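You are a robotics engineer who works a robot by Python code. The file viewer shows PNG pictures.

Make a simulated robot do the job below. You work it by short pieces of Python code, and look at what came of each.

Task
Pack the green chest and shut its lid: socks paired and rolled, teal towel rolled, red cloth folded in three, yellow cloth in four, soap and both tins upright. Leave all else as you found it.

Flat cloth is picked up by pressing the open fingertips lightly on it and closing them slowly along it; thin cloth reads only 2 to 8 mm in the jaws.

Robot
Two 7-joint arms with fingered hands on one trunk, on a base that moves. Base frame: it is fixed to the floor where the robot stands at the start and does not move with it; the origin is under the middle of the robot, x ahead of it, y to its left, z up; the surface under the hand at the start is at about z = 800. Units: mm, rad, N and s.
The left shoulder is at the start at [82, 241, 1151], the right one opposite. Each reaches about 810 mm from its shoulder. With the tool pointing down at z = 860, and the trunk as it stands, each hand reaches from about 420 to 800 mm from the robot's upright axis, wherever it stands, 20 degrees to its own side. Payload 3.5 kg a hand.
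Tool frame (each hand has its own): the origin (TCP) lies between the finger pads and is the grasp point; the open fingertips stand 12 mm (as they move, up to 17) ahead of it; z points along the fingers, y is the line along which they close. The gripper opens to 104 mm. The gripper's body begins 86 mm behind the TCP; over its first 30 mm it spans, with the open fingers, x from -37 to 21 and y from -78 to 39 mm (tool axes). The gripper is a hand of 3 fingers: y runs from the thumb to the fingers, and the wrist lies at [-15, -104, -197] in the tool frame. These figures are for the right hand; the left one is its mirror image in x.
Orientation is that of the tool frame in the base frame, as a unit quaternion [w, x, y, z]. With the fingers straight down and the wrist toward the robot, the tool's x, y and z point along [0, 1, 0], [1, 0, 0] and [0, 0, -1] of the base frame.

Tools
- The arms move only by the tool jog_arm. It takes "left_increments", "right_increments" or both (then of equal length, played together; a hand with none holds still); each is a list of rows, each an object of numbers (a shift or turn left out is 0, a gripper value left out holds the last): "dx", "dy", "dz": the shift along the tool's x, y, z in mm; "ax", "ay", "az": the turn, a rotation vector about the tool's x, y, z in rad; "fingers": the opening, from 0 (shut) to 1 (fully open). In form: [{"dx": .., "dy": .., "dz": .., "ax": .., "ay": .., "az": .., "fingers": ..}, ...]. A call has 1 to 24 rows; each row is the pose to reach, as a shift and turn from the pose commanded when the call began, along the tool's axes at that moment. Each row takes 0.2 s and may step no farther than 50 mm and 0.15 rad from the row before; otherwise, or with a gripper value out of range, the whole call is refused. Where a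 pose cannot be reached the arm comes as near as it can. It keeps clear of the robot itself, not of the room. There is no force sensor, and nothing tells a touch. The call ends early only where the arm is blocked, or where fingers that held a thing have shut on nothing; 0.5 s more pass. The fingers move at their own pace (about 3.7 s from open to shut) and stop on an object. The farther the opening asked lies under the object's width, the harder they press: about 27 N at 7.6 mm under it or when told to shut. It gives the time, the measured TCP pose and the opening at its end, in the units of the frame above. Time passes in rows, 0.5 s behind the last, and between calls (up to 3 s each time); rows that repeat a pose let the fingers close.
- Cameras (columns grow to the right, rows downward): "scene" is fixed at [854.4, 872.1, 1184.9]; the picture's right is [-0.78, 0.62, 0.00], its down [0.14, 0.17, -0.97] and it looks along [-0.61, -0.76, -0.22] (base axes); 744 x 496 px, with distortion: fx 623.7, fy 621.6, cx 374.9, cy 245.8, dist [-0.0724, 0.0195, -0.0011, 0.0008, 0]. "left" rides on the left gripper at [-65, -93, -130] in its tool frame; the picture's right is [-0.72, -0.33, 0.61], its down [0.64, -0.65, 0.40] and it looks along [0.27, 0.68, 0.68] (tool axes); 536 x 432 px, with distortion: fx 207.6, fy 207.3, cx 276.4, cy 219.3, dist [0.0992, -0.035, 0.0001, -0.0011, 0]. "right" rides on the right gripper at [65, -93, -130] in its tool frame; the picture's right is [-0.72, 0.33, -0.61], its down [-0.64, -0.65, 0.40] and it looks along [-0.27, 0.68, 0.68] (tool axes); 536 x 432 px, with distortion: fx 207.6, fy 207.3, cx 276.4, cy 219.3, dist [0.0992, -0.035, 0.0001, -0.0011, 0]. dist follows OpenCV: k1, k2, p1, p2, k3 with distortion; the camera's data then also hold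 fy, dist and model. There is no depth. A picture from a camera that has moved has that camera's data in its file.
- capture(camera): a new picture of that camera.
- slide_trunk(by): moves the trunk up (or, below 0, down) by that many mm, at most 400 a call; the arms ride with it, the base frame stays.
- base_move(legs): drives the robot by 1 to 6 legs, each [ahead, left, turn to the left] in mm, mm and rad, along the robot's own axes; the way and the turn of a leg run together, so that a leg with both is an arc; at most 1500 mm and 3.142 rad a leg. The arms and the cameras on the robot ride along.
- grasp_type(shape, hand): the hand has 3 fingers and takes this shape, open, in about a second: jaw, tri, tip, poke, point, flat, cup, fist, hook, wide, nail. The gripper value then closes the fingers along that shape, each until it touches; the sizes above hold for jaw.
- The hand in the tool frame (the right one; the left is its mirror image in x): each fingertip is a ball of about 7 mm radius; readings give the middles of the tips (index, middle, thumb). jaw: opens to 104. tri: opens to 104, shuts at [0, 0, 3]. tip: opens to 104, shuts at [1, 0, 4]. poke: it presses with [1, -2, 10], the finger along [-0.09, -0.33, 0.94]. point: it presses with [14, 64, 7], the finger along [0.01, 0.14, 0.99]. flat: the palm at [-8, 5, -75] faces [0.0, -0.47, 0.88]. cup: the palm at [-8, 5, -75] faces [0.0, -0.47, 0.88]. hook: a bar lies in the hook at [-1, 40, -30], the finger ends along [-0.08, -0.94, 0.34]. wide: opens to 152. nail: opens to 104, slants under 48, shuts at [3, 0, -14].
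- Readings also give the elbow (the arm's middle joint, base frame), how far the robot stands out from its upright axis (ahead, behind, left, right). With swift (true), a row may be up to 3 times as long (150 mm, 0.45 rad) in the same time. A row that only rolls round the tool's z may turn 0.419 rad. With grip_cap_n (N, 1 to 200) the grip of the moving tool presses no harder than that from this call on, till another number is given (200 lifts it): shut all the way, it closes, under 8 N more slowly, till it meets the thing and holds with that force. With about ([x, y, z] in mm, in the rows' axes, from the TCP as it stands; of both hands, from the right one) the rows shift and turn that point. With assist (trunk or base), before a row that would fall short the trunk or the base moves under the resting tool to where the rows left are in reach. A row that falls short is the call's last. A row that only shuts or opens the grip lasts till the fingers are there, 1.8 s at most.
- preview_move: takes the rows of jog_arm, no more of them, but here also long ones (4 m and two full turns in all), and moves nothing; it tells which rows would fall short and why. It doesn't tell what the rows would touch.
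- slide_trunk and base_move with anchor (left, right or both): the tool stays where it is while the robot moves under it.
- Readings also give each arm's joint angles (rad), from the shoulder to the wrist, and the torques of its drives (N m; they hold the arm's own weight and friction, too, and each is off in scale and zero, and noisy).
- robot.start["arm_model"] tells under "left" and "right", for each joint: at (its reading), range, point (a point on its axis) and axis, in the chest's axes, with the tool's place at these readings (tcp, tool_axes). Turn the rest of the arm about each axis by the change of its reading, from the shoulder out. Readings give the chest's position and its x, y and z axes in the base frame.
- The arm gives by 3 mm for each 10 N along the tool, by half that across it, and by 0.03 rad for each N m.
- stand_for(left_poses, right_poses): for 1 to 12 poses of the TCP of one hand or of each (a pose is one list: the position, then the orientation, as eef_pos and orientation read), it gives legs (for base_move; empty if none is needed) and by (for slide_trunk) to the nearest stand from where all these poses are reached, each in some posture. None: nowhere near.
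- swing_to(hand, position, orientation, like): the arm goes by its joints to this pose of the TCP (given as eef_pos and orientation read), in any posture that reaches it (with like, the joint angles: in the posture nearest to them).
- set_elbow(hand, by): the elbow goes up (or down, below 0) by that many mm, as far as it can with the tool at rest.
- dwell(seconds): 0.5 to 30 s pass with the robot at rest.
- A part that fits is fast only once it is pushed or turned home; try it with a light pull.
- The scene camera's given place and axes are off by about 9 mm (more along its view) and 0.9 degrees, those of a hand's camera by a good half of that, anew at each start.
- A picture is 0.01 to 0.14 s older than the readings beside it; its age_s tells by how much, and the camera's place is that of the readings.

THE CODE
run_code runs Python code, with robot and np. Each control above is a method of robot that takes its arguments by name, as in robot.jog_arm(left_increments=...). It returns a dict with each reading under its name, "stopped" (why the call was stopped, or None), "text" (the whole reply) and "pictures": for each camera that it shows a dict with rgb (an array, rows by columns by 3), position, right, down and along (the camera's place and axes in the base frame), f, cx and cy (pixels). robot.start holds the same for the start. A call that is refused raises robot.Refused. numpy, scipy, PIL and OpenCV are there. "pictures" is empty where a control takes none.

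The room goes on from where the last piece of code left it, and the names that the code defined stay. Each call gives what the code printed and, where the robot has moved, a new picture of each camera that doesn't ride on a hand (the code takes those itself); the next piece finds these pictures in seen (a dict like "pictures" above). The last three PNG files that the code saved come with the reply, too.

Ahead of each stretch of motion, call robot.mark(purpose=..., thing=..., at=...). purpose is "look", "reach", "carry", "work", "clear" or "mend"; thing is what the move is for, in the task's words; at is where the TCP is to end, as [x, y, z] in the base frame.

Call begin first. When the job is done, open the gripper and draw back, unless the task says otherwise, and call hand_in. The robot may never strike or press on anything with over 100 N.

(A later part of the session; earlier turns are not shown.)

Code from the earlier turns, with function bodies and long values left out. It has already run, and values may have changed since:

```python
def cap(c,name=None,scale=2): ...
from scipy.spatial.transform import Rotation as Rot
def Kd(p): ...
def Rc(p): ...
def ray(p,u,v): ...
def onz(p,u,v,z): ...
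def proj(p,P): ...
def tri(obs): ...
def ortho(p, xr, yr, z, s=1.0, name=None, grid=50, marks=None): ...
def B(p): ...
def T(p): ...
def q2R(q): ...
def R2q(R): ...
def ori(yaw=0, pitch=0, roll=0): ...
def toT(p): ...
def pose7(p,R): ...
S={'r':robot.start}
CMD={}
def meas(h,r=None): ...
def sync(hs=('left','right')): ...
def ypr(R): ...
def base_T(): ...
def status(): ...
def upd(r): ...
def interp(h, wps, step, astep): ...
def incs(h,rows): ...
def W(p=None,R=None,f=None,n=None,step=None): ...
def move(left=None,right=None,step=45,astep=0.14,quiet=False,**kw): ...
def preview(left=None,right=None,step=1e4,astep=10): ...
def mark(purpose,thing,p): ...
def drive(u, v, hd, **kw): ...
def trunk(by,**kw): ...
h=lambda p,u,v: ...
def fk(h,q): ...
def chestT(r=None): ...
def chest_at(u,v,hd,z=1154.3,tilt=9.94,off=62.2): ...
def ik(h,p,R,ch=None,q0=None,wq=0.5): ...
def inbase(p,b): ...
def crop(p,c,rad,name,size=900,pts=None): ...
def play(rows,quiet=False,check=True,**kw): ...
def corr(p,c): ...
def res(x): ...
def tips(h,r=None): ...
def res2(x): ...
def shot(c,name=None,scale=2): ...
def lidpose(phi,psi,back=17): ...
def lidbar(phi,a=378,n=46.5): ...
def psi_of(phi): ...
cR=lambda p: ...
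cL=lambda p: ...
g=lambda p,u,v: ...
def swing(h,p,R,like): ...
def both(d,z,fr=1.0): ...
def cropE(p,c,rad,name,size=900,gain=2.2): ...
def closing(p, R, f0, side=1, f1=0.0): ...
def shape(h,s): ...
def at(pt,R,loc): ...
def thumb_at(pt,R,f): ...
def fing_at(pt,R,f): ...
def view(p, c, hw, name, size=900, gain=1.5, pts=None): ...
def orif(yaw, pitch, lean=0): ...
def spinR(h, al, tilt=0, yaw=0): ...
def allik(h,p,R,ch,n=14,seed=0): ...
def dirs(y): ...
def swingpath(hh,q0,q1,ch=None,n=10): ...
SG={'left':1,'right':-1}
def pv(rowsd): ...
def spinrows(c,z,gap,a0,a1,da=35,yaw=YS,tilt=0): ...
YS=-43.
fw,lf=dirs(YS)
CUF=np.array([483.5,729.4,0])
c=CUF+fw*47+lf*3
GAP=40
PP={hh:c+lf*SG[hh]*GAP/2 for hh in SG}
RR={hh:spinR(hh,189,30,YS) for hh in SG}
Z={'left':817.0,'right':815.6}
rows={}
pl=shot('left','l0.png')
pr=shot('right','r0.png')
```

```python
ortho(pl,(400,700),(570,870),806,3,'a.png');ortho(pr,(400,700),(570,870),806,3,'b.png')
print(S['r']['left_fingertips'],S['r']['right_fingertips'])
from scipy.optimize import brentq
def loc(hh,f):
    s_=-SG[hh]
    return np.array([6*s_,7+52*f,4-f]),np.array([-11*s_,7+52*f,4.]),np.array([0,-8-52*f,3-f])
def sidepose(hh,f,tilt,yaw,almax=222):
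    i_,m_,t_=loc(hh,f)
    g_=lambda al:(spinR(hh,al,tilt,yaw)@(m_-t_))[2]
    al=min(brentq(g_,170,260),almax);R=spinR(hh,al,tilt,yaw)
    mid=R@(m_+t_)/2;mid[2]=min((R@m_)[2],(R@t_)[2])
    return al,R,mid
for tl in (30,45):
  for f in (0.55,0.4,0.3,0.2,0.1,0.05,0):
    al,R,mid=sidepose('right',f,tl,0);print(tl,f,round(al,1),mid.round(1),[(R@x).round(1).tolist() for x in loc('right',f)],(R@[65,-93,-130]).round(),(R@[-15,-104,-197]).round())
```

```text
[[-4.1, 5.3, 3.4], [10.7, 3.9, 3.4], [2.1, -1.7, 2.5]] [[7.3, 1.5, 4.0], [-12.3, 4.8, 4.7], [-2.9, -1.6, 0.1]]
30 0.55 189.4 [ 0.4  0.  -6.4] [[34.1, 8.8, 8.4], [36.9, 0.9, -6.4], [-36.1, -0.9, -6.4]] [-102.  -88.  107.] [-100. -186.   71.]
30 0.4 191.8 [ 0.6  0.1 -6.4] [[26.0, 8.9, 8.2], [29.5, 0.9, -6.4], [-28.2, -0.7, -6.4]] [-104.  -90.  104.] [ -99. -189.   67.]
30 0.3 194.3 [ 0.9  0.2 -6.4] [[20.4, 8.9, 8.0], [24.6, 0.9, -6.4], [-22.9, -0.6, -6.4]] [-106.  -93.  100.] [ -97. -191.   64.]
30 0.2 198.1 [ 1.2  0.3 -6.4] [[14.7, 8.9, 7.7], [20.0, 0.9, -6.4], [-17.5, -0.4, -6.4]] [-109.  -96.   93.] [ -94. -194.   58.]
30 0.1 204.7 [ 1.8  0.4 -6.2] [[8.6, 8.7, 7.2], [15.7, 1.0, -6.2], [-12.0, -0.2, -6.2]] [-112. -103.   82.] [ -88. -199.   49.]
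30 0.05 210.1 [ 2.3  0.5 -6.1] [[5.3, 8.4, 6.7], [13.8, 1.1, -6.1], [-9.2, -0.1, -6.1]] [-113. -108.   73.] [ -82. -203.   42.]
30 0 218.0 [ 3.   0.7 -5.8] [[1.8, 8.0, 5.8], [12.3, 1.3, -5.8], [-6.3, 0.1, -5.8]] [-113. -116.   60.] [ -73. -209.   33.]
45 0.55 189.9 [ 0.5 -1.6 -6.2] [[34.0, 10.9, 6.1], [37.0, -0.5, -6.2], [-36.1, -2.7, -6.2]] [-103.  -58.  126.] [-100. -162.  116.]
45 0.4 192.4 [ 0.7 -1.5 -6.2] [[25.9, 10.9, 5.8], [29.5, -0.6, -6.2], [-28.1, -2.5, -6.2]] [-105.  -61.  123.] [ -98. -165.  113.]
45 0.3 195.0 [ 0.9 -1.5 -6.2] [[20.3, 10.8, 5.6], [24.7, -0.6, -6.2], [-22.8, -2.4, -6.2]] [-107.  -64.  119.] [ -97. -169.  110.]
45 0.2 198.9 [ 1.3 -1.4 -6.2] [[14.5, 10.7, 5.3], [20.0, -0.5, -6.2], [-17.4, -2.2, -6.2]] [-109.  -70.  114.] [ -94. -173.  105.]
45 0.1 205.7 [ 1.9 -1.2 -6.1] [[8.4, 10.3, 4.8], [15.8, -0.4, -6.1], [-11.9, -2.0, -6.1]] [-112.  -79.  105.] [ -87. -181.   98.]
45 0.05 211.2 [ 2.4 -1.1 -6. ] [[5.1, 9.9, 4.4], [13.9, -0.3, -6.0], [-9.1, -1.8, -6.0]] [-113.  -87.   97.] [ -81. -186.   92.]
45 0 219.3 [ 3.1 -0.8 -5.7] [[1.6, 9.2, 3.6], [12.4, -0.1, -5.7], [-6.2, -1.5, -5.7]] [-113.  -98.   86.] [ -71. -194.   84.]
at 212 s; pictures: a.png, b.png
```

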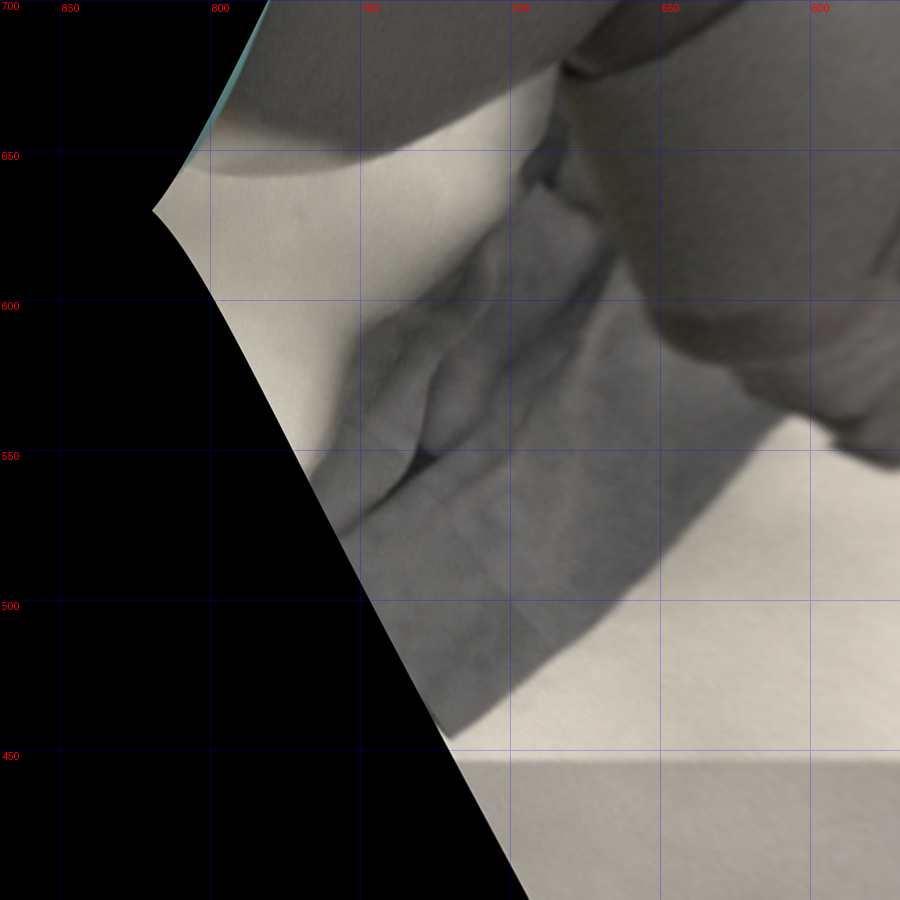

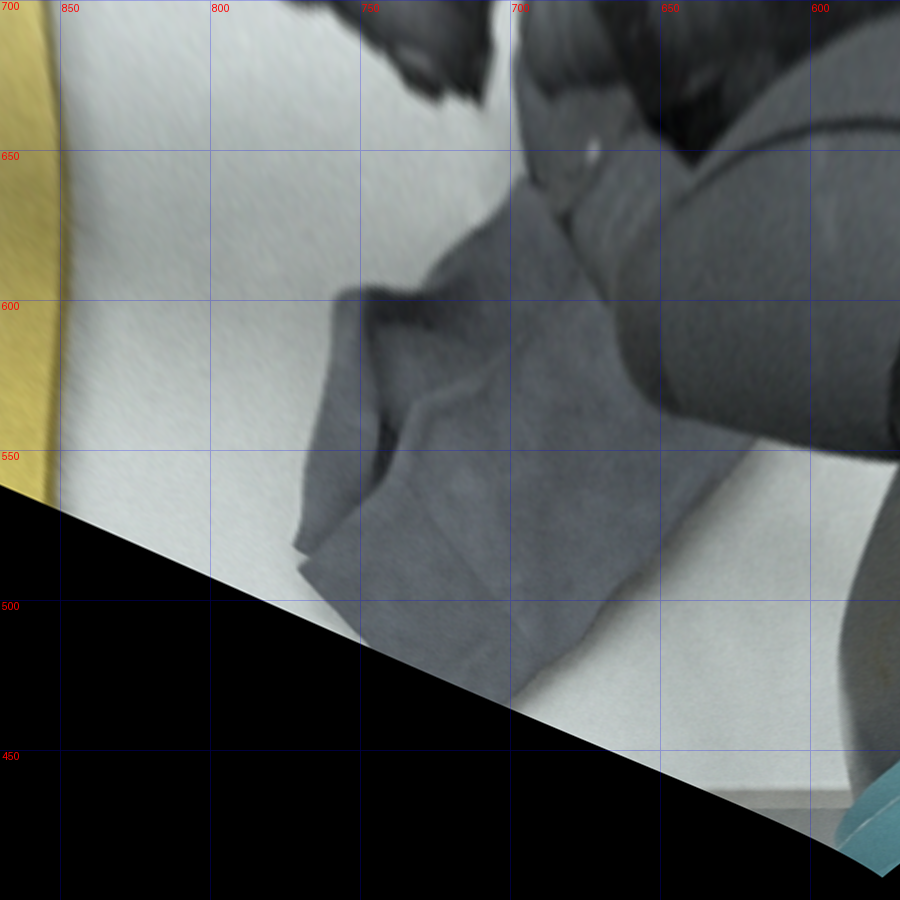

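```python
YS=-44.;fw,lf=dirs(YS);CUF=np.array([481.5,745,0])
F0=0.6;TL=35
c=CUF+fw*(30+40)+lf*3
def side_rows(hh,P,zt,f0,tilt,yaw,df=0.046,almax=213,shift=0):
    # P: point between the tips on the table; zt: height of the tip centres
    f_,l_=dirs(yaw);n=int(np.ceil(f0/df));out=[]
    for i in range(n+1):
        f=f0*(1-i/n);al,R,mid=sidepose(hh,f,tilt,yaw,almax)
        out.append(W(np.array([P[0],P[1],zt])+f_*shift*i/n-mid,R,f=f,n=1))
    return out
PP={hh:c+lf*SG[hh]*21 for hh in SG};ZT={'left':810.2,'right':809.0}
SR={hh:side_rows(hh,PP[hh],ZT[hh],F0,TL,YS) for hh in SG}
mark('mend','socks',SR['left'][0]['p'])
move(**{hh:[W(SR[hh][0]['p']+[0,0,45],SR[hh][0]['R'],f=F0,n=8),W(SR[hh][0]['p']+[0,0,12],n=3),W(SR[hh][0]['p'],n=2)] for hh in SG},grip_cap_n=25)
print(tips('left').round(1),tips('right').round(1))
pl=shot('left','l0.png'); pr=shot('right','r0.png')
```

```text
t 215.3 stopped None base [ 113.  1018.5  -36.5] chest [ 160.  981. 1157.] trunk [-251.0, 503.0]
  left [547.7 713.4 817.4] [-49.2   7.3 -54.8] w 62.0 err [-0.1 -0.1  0.9] elb [ 592. 1166. 1022.] q [ 1.2   0.67 -1.64  1.57  0.42  0.    1.77]
  right [519.3 684.3 815.8] [-38.9   7.1  54.7] w 58.5 err [-0.2  0.2  0.5] elb [ 59. 547. 958.] q [ 0.81  0.68 -1.2   1.77  0.11 -0.37  1.86]
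[[566.5 680.5 824.7]
 [575.9 685.6 810.8]
 [520.5 741.2 811.4]] [[550.5 666.6 823.1]
 [547.1 657.6 809.7]
 [493.9 708.  810.6]]
at 216 s; pictures: scene, l0.png, r0.png
```

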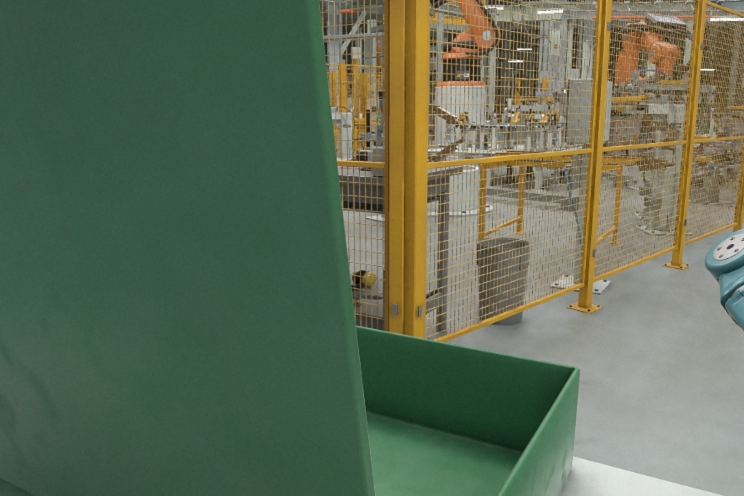

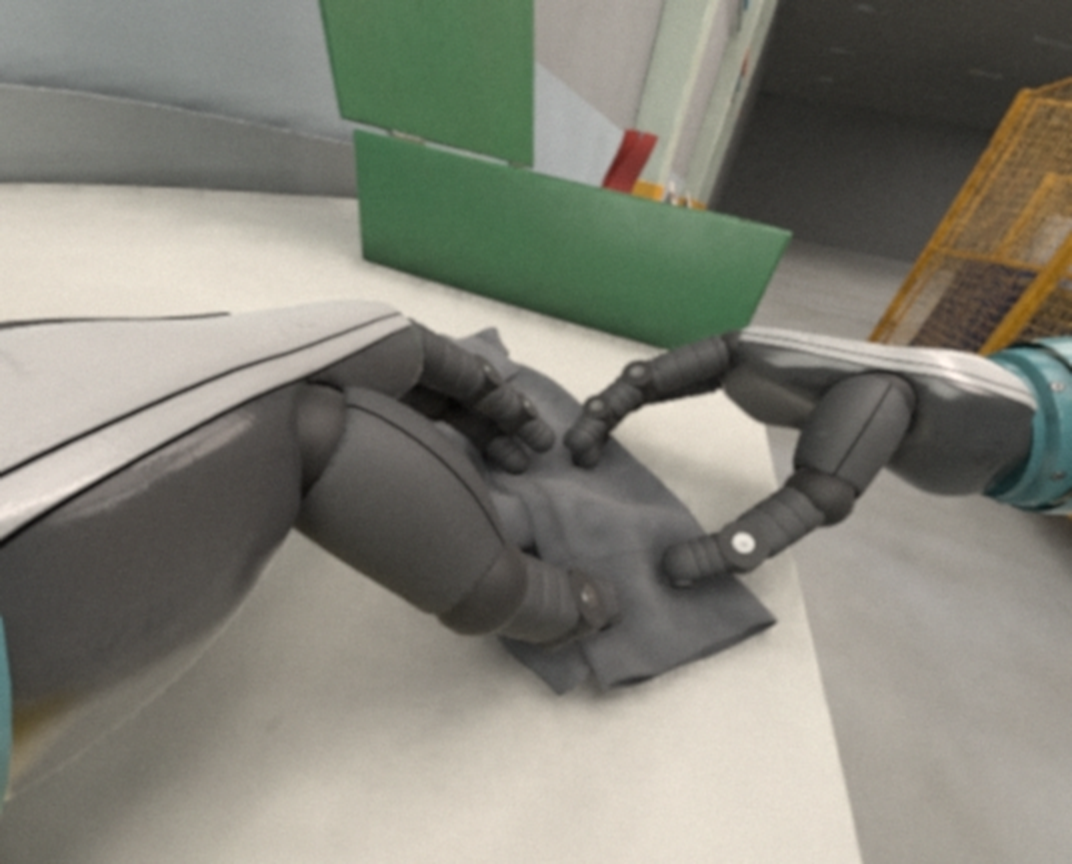

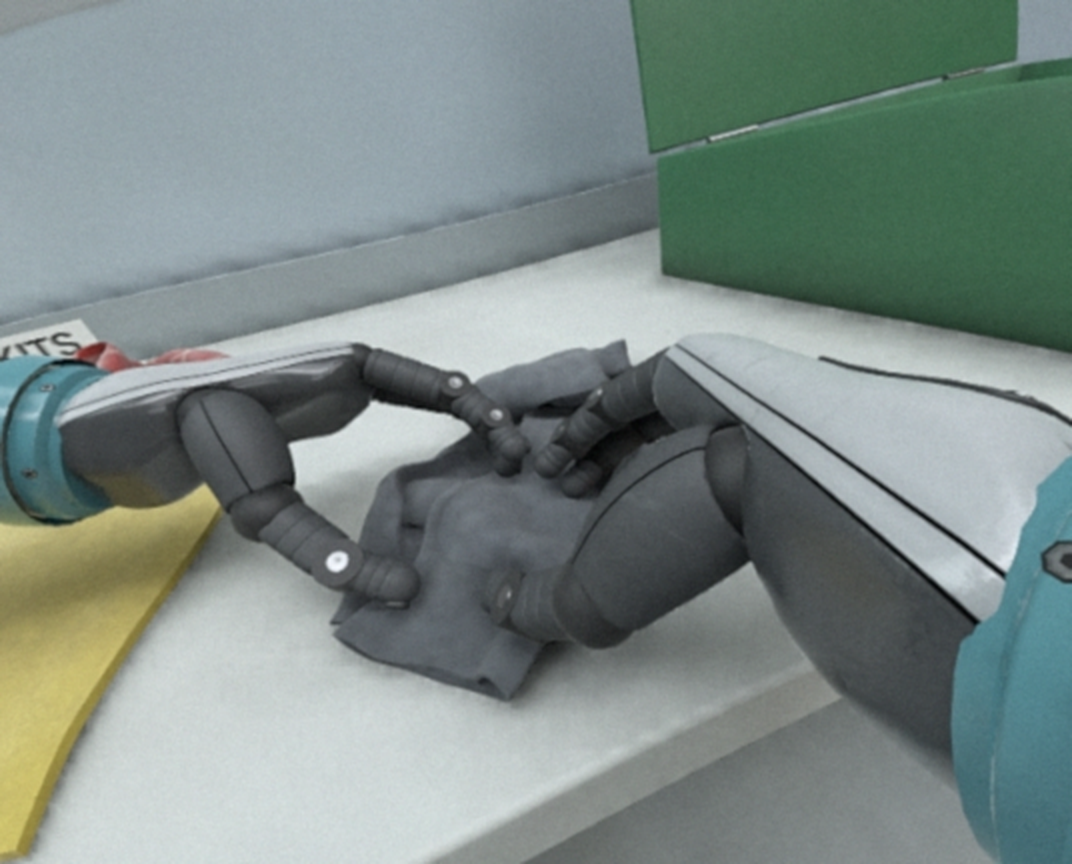

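```python
ZT={'left':809.3,'right':808.0}
SR={hh:side_rows(hh,PP[hh],ZT[hh],F0,TL,YS) for hh in SG}
mark('work','socks',SR['left'][-1]['p'])
move(**{hh:SR[hh]+[W(f=0,n=2)] for hh in SG},grip_cap_n=25)
print(tips('left').round(1),tips('right').round(1))
pl=shot('left','l0.png'); pr=shot('right','r0.png')
```

```text
t 219.9 stopped None base [ 113.  1018.5  -36.5] chest [ 160.  981. 1157.] trunk [-251.0, 503.0]
  left [546.9 715.8 815.9] [-64.4  26.2 -50.1] w 10.1 err [ 0.2  0.3 -0.1] elb [ 584. 1156. 1007.] q [ 1.15  0.63 -1.61  1.37  0.25  0.39  1.57]
  right [517.5 685.5 814.8] [-23.8  26.3  50.2] w 8.6 err [0.1 0.4 0.1] elb [ 55. 554. 949.] q [ 0.76  0.66 -1.15  1.62 -0.09  0.03  1.68]
[[544.6 703.6 823.6]
 [557.1 703.8 812.1]
 [541.8 720.4 815.5]] [[529.5 685.1 821.1]
 [528.7 675.3 810.6]
 [515.5 687.8 813.9]]
at 220 s; pictures: scene, l0.png, r0.png
```

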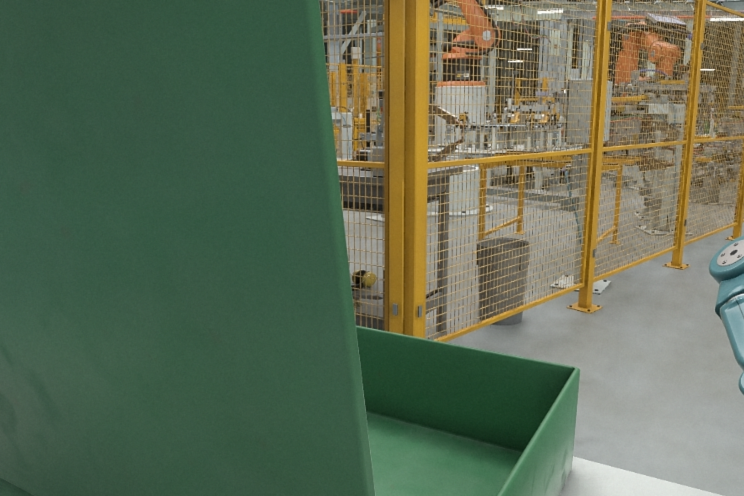

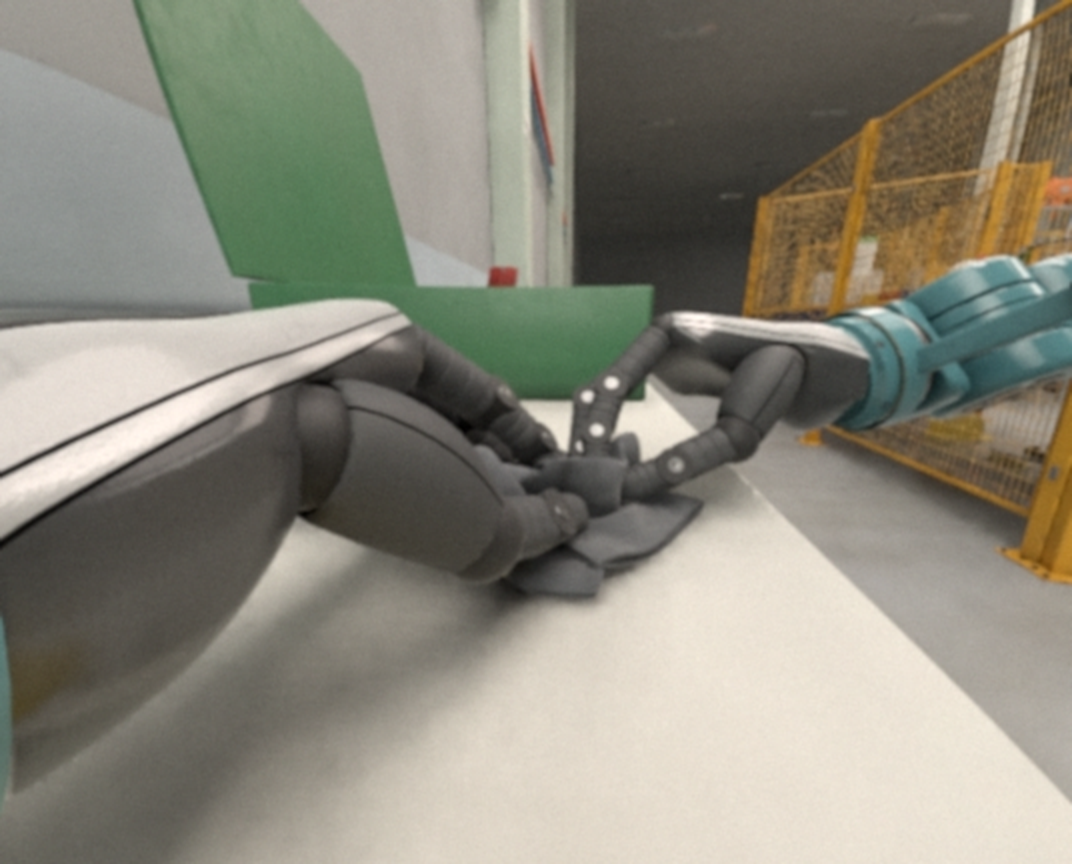

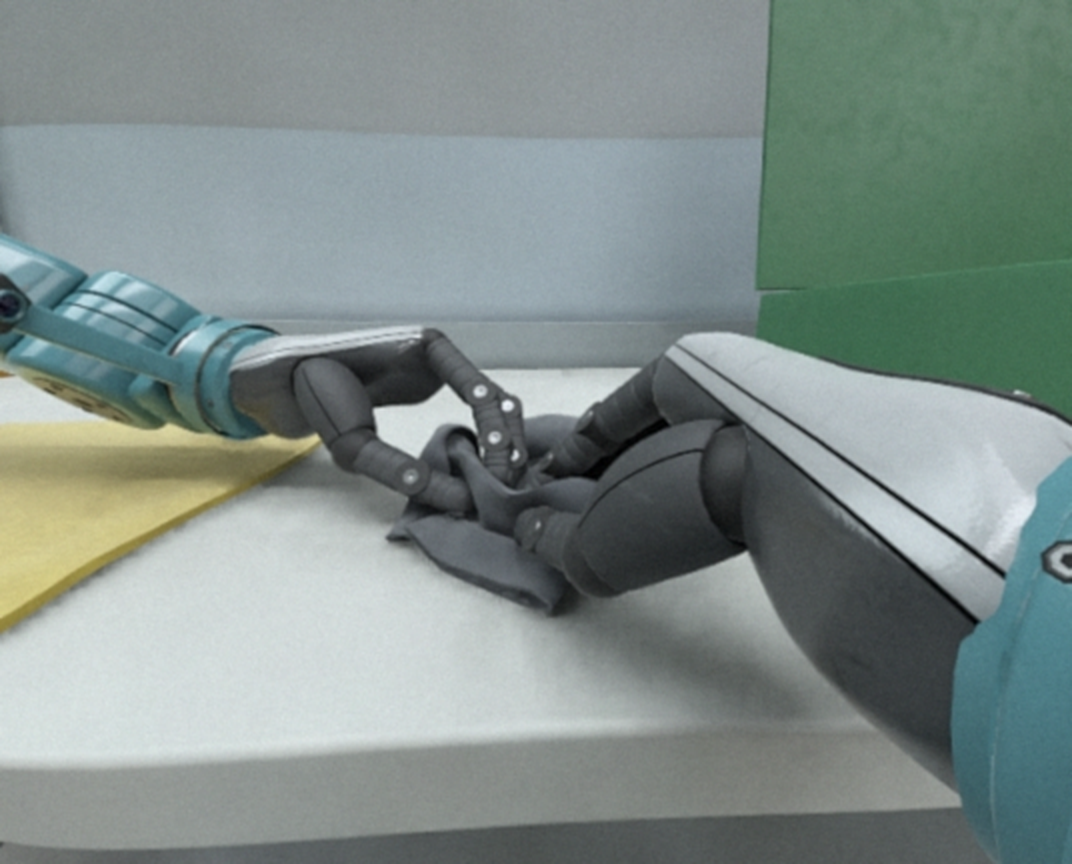

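```python
c0=(CMD['left'][0]+CMD['right'][0])/2;gap=np.linalg.norm((CMD['left'][0]-CMD['right'][0])[:2]);print(c0,gap)
def two(c,al,tilt,yaw,gap,**k):
    f_,l_=dirs(yaw);return {hh:W(np.array(c,float)+l_*SG[hh]*gap/2,spinR(hh,al,tilt,yaw),**k) for hh in SG}
def cat(*ws): return {hh:[w[hh] for w in ws] for hh in SG}
mark('work','socks',c0*[1,1,0]+[0,0,1160])
ws=cat(two(c0+[0,0,12],213,35,YS,gap,n=2),two(c0+[0,0,60],213,32,YS,gap-1,n=3),two(c0+[0,0,140],213,24,YS,gap-1,n=3))
move(**ws)
pl=shot('left','l0.png'); pr=shot('right','r0.png')
```

```text
[532.08461275 700.32149806 815.37829631] 42.13021376124014
t 222.1 stopped None base [ 113.  1018.5  -36.5] chest [ 160.  981. 1157.] trunk [-251.0, 503.0]
  left [546.2 715.  955.9] [-59.1  29.8 -61.8] w 9.8 err [-0.2 -0.2  0.5] elb [ 604. 1187. 1052.] q [ 1.29  0.77 -1.54  1.65  0.35  0.34  1.7 ]
  right [517.4 685.5 955.9] [-29.2  29.7  62. ] w 8.6 err [-0.4 -0.1  0.5] elb [ 44. 524. 986.] q [ 0.87  0.78 -1.08  1.9   0.07 -0.07  1.77]
at 223 s; pictures: scene, l0.png, r0.png
```

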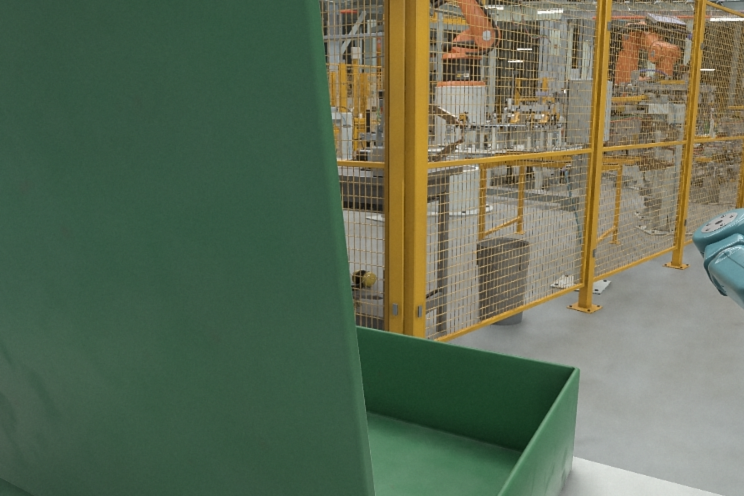

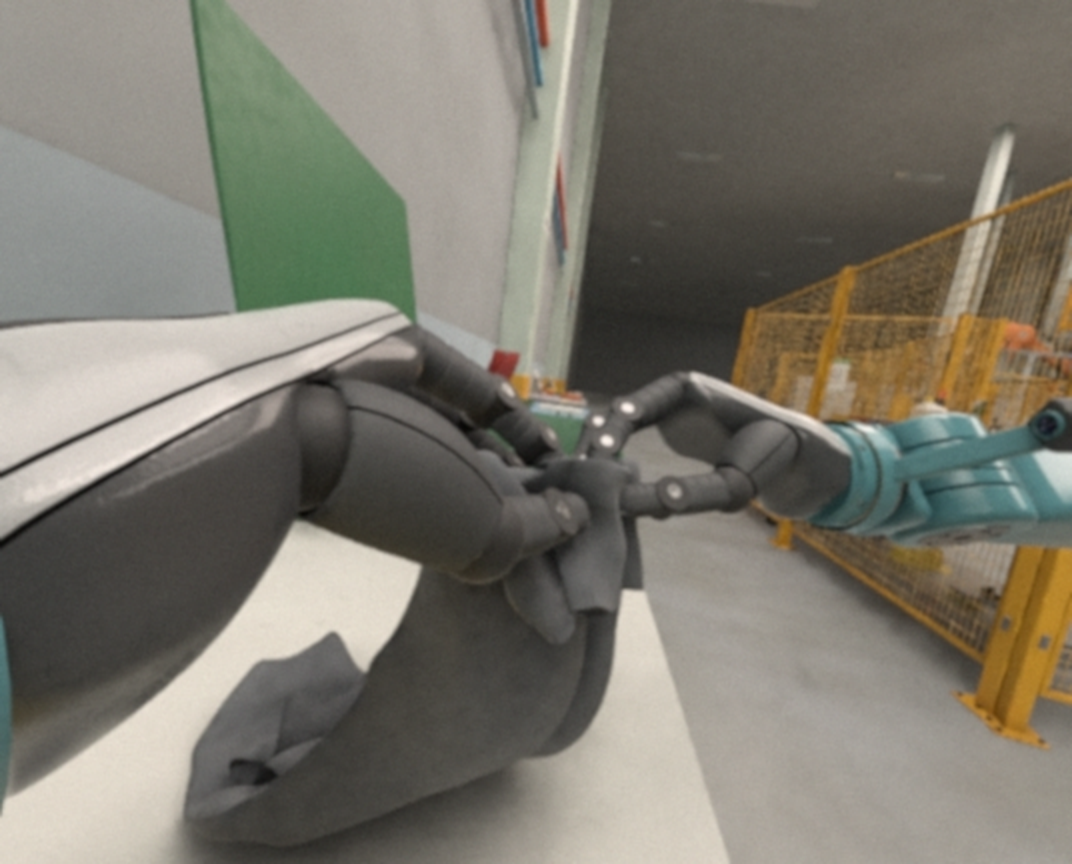

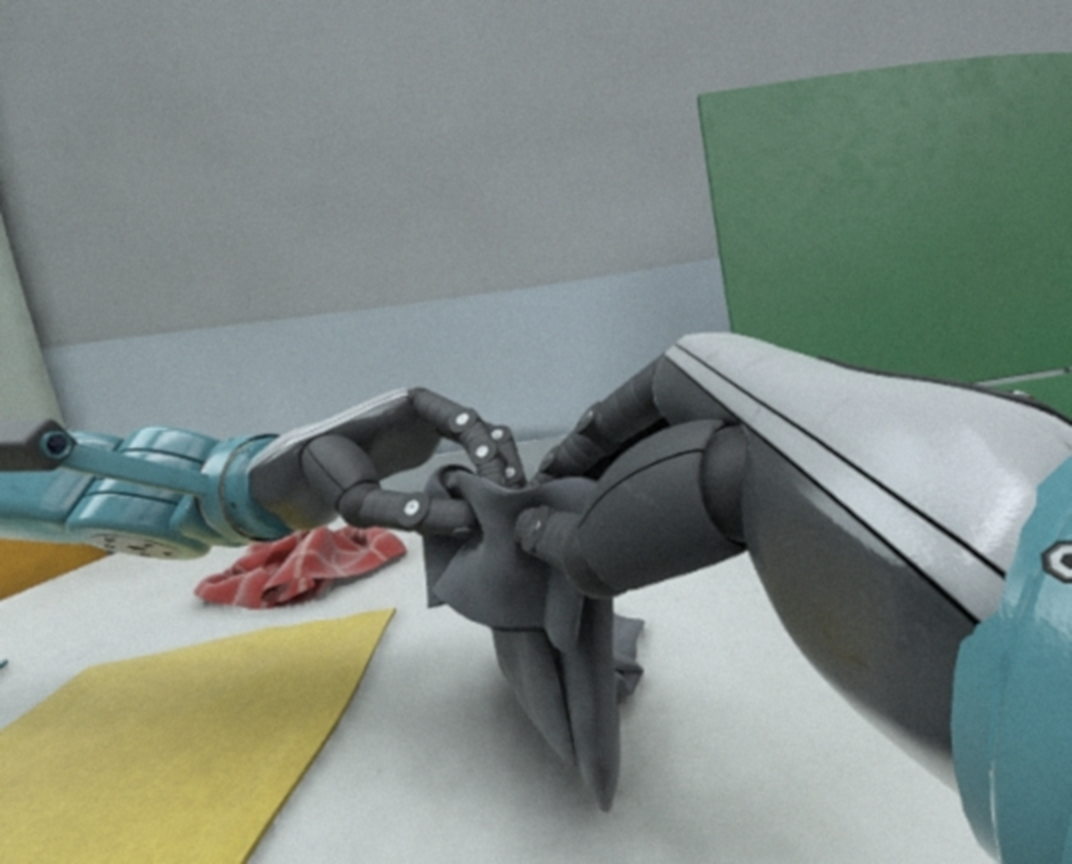

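```python
c1=c0*[1,1,0]-fw*8
ws=cat(two(c1+[0,0,1060],213,12,YS,42,n=3),two(c1+[0,0,1165],213,0,YS,42,n=4))
move(**ws)
pl=shot('left','l0.png'); pr=shot('right','r0.png')
```

```text
t 225.4 stopped None base [ 113.  1018.5  -36.5] chest [ 160.  981. 1157.] trunk [-251.0, 503.0]
  left [ 540.6  720.2 1165.1] [-44.2  32.9 -89.8] w 9.4 err [-0.3 -0.7  0.1] elb [ 607. 1195. 1064.] q [ 1.29  0.8  -1.18  1.86  0.62  0.24  1.8 ]
  right [ 512.1  691.4 1165.6] [-43.8  32.8  89.9] w 8.6 err [0.3 0.6 0.6] elb [ 72. 525. 990.] q [ 0.92  0.7  -0.77  2.1   0.11 -0.19  2.03]
at 226 s; pictures: scene, l0.png, r0.png
```

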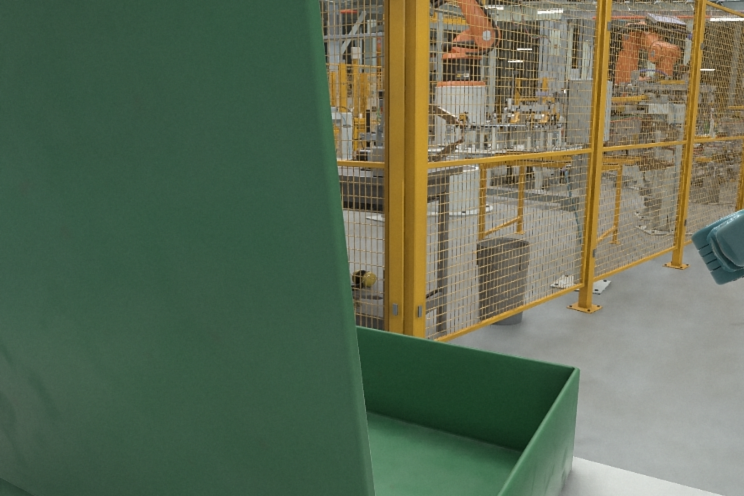

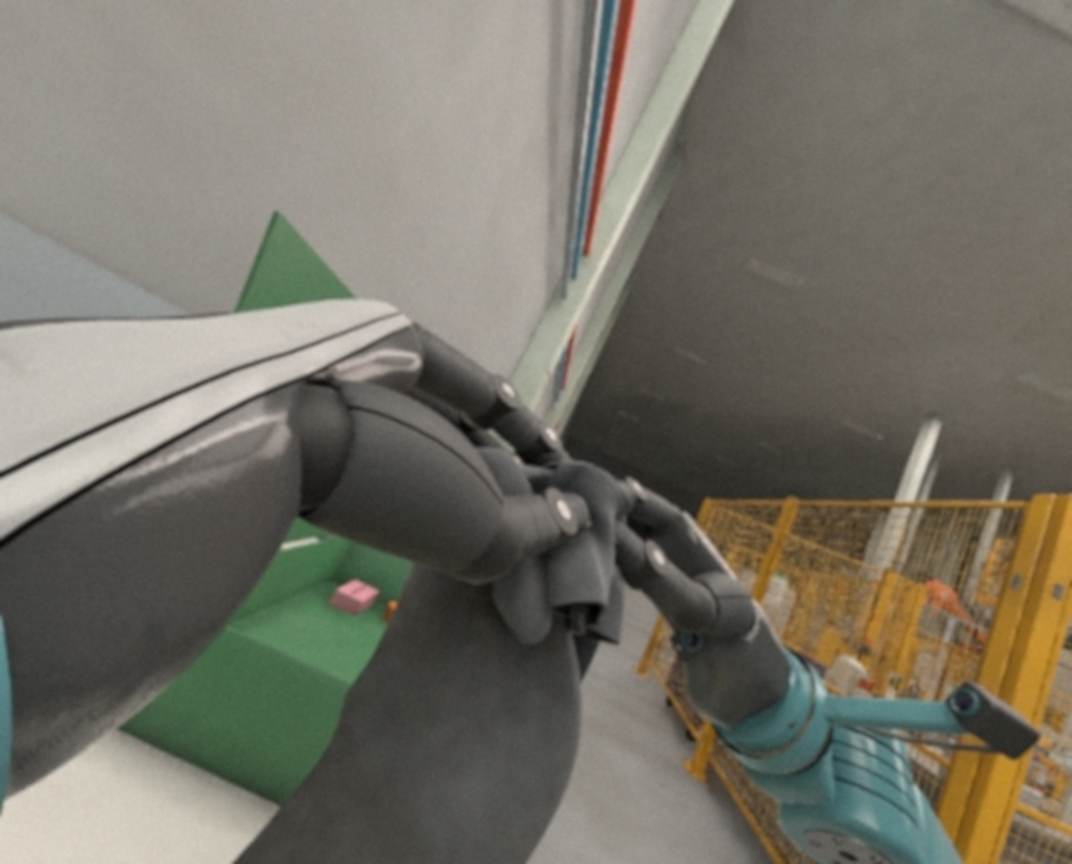

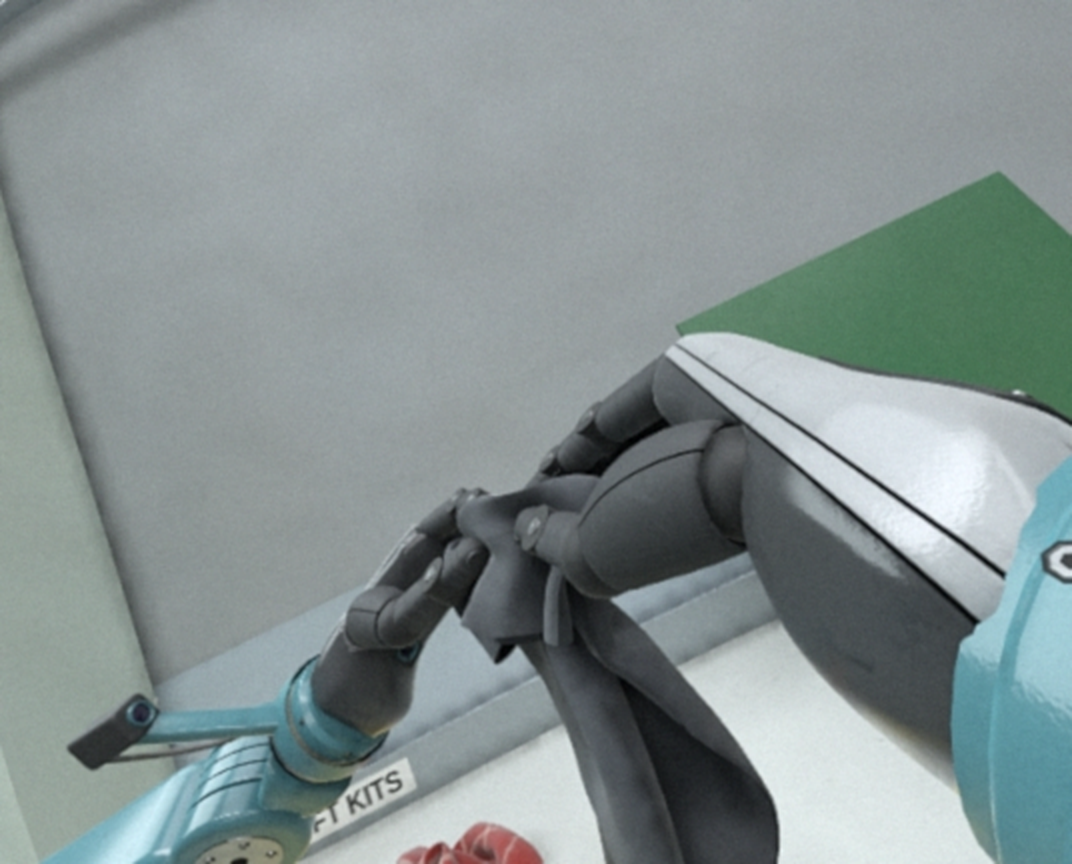

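```python
AL=213
def spin(to,tilt=0,yaw=None,da=14,hands=('left','right'),**kw):
    global AL
    yaw=YS if yaw is None else yaw
    n=int(np.ceil(abs(to-AL)/da));assert n<=24
    a_={}
    for hh in hands:
        sg=np.sign(Rot.from_matrix(spinR(hh,0).T@spinR(hh,10)).as_rotvec()[2])
        a_[hh+'_increments']=[{'az':float(sg*np.radians((to-AL)*i/n))} for i in range(1,n+1)]
    t=robot.preview_move(**a_)['text']
    if 'fall short' in t: print(t);raise RuntimeError('short')
    r=upd(robot.jog_arm(**a_,**kw))
    for l in r['text'].split('\n'):
        if not l.split(':')[0] in r: print('note:',l)
    for hh in hands: CMD[hh]=(CMD[hh][0],spinR(hh,to,tilt,yaw))
    AL=to;status()
    for hh in hands: print(hh,'ang err',round(np.degrees(Rot.from_matrix(meas(hh)[1].T@CMD[hh][1]).magnitude()),1))
mark('work','socks',CMD['left'][0])
spin(470,da=12)
pl=shot('left','l0.png'); pr=shot('right','r0.png')
```

```text
t 231.1 stopped None base [ 113.  1018.5  -36.5] chest [ 160.  981. 1157.] trunk [-251.0, 503.0]
  left [ 540.4  720.9 1165.2] [-44.5 -70.1 -90.4] w 5.9 err [-0.5 -0.1  0.2] elb [ 619. 1142. 1123.] q [ 1.55  0.64 -0.95  1.68 -1.25  1.21 -0.88]
  right [ 511.5  690.8 1164.7] [-43.8 -70.1  89.9] w 7.4 err [-0.2 -0.  -0.3] elb [ 146.  509. 1069.] q [ 1.33  0.56 -0.64  1.93 -1.67  1.36 -0.46]
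left ang err 0.2
right ang err 0.3
at 232 s; pictures: scene, l0.png, r0.png
```

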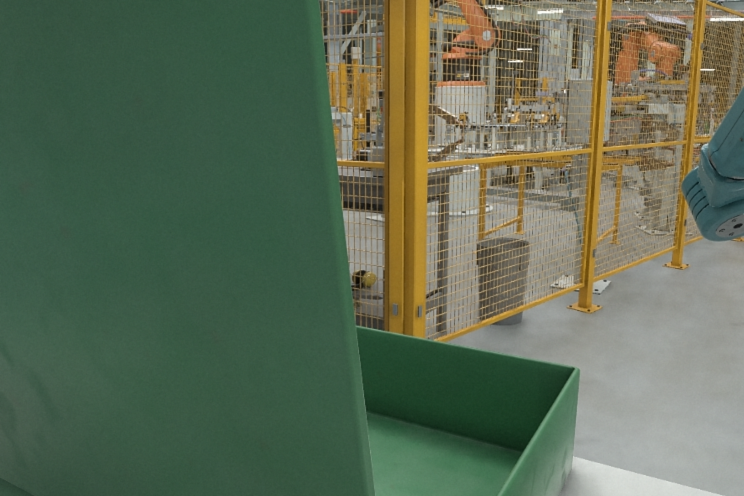

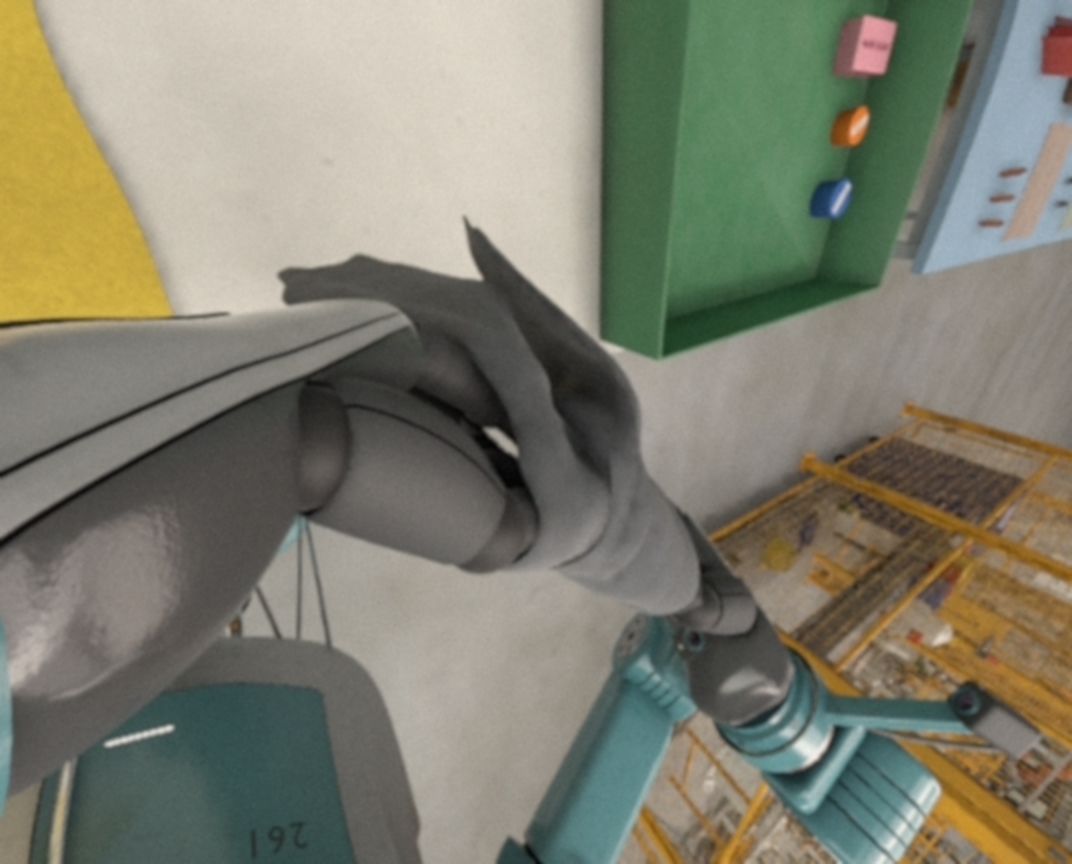

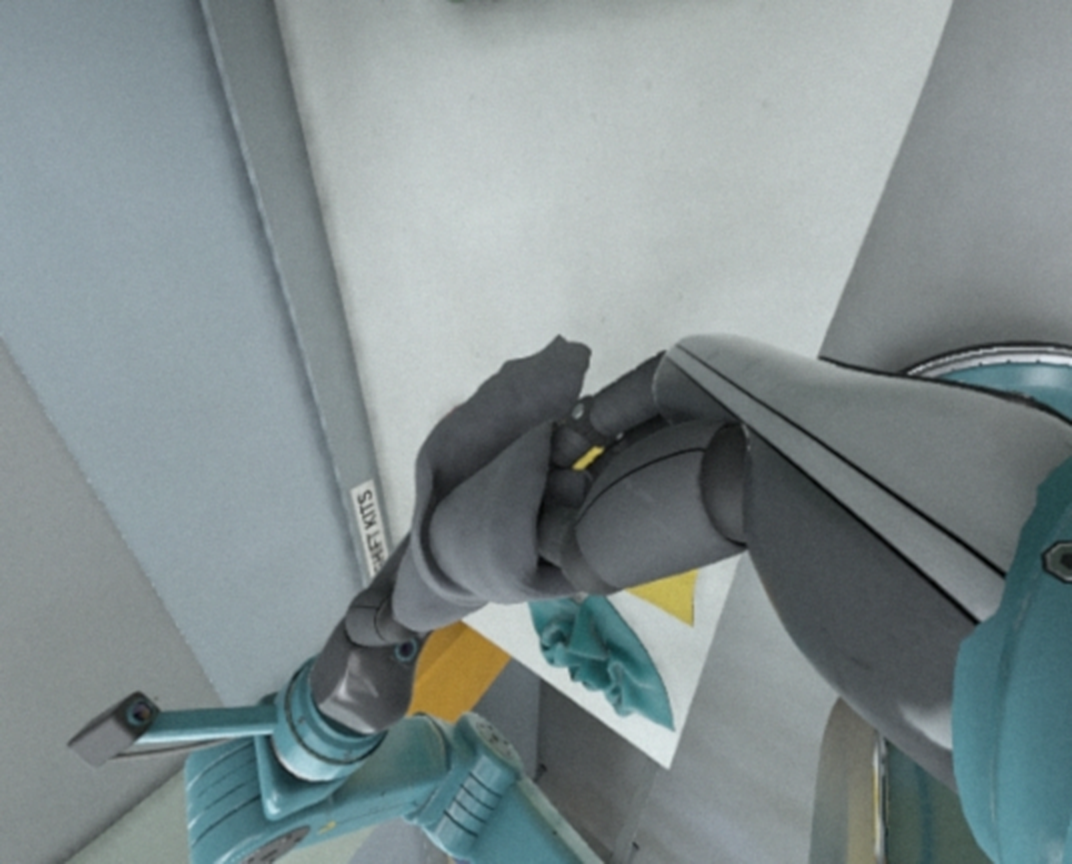

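```python
vl=view(pl,(540,700,1040),190,'a.png',gain=1.3);vr=view(pr,(540,700,1040),190,'b.png',gain=1.3)
spin(675,da=12)
pl=shot('left','l0.png'); pr=shot('right','r0.png')
```

```text
t 236.2 stopped None base [ 113.  1018.5  -36.5] chest [ 160.  981. 1157.] trunk [-251.0, 503.0]
  left [ 540.5  720.7 1164.5] [135.8  44.9  90. ] w 1.2 err [-0.4 -0.3 -0.5] elb [ 596. 1043. 1130.] q [ 1.66  0.32 -1.62  0.82 -2.71 -1.72 -2.51]
  right [ 511.7  690.6 1164.8] [136.2  44.8 -90.2] w 7.4 err [-0.1 -0.2 -0.2] elb [ 157.  503. 1120.] q [ 1.61  0.6  -1.52  1.3  -2.76 -1.3  -2.67]
left ang err 0.2
right ang err 0.3
at 236 s; pictures: scene, b.png, l0.png, r0.png
```

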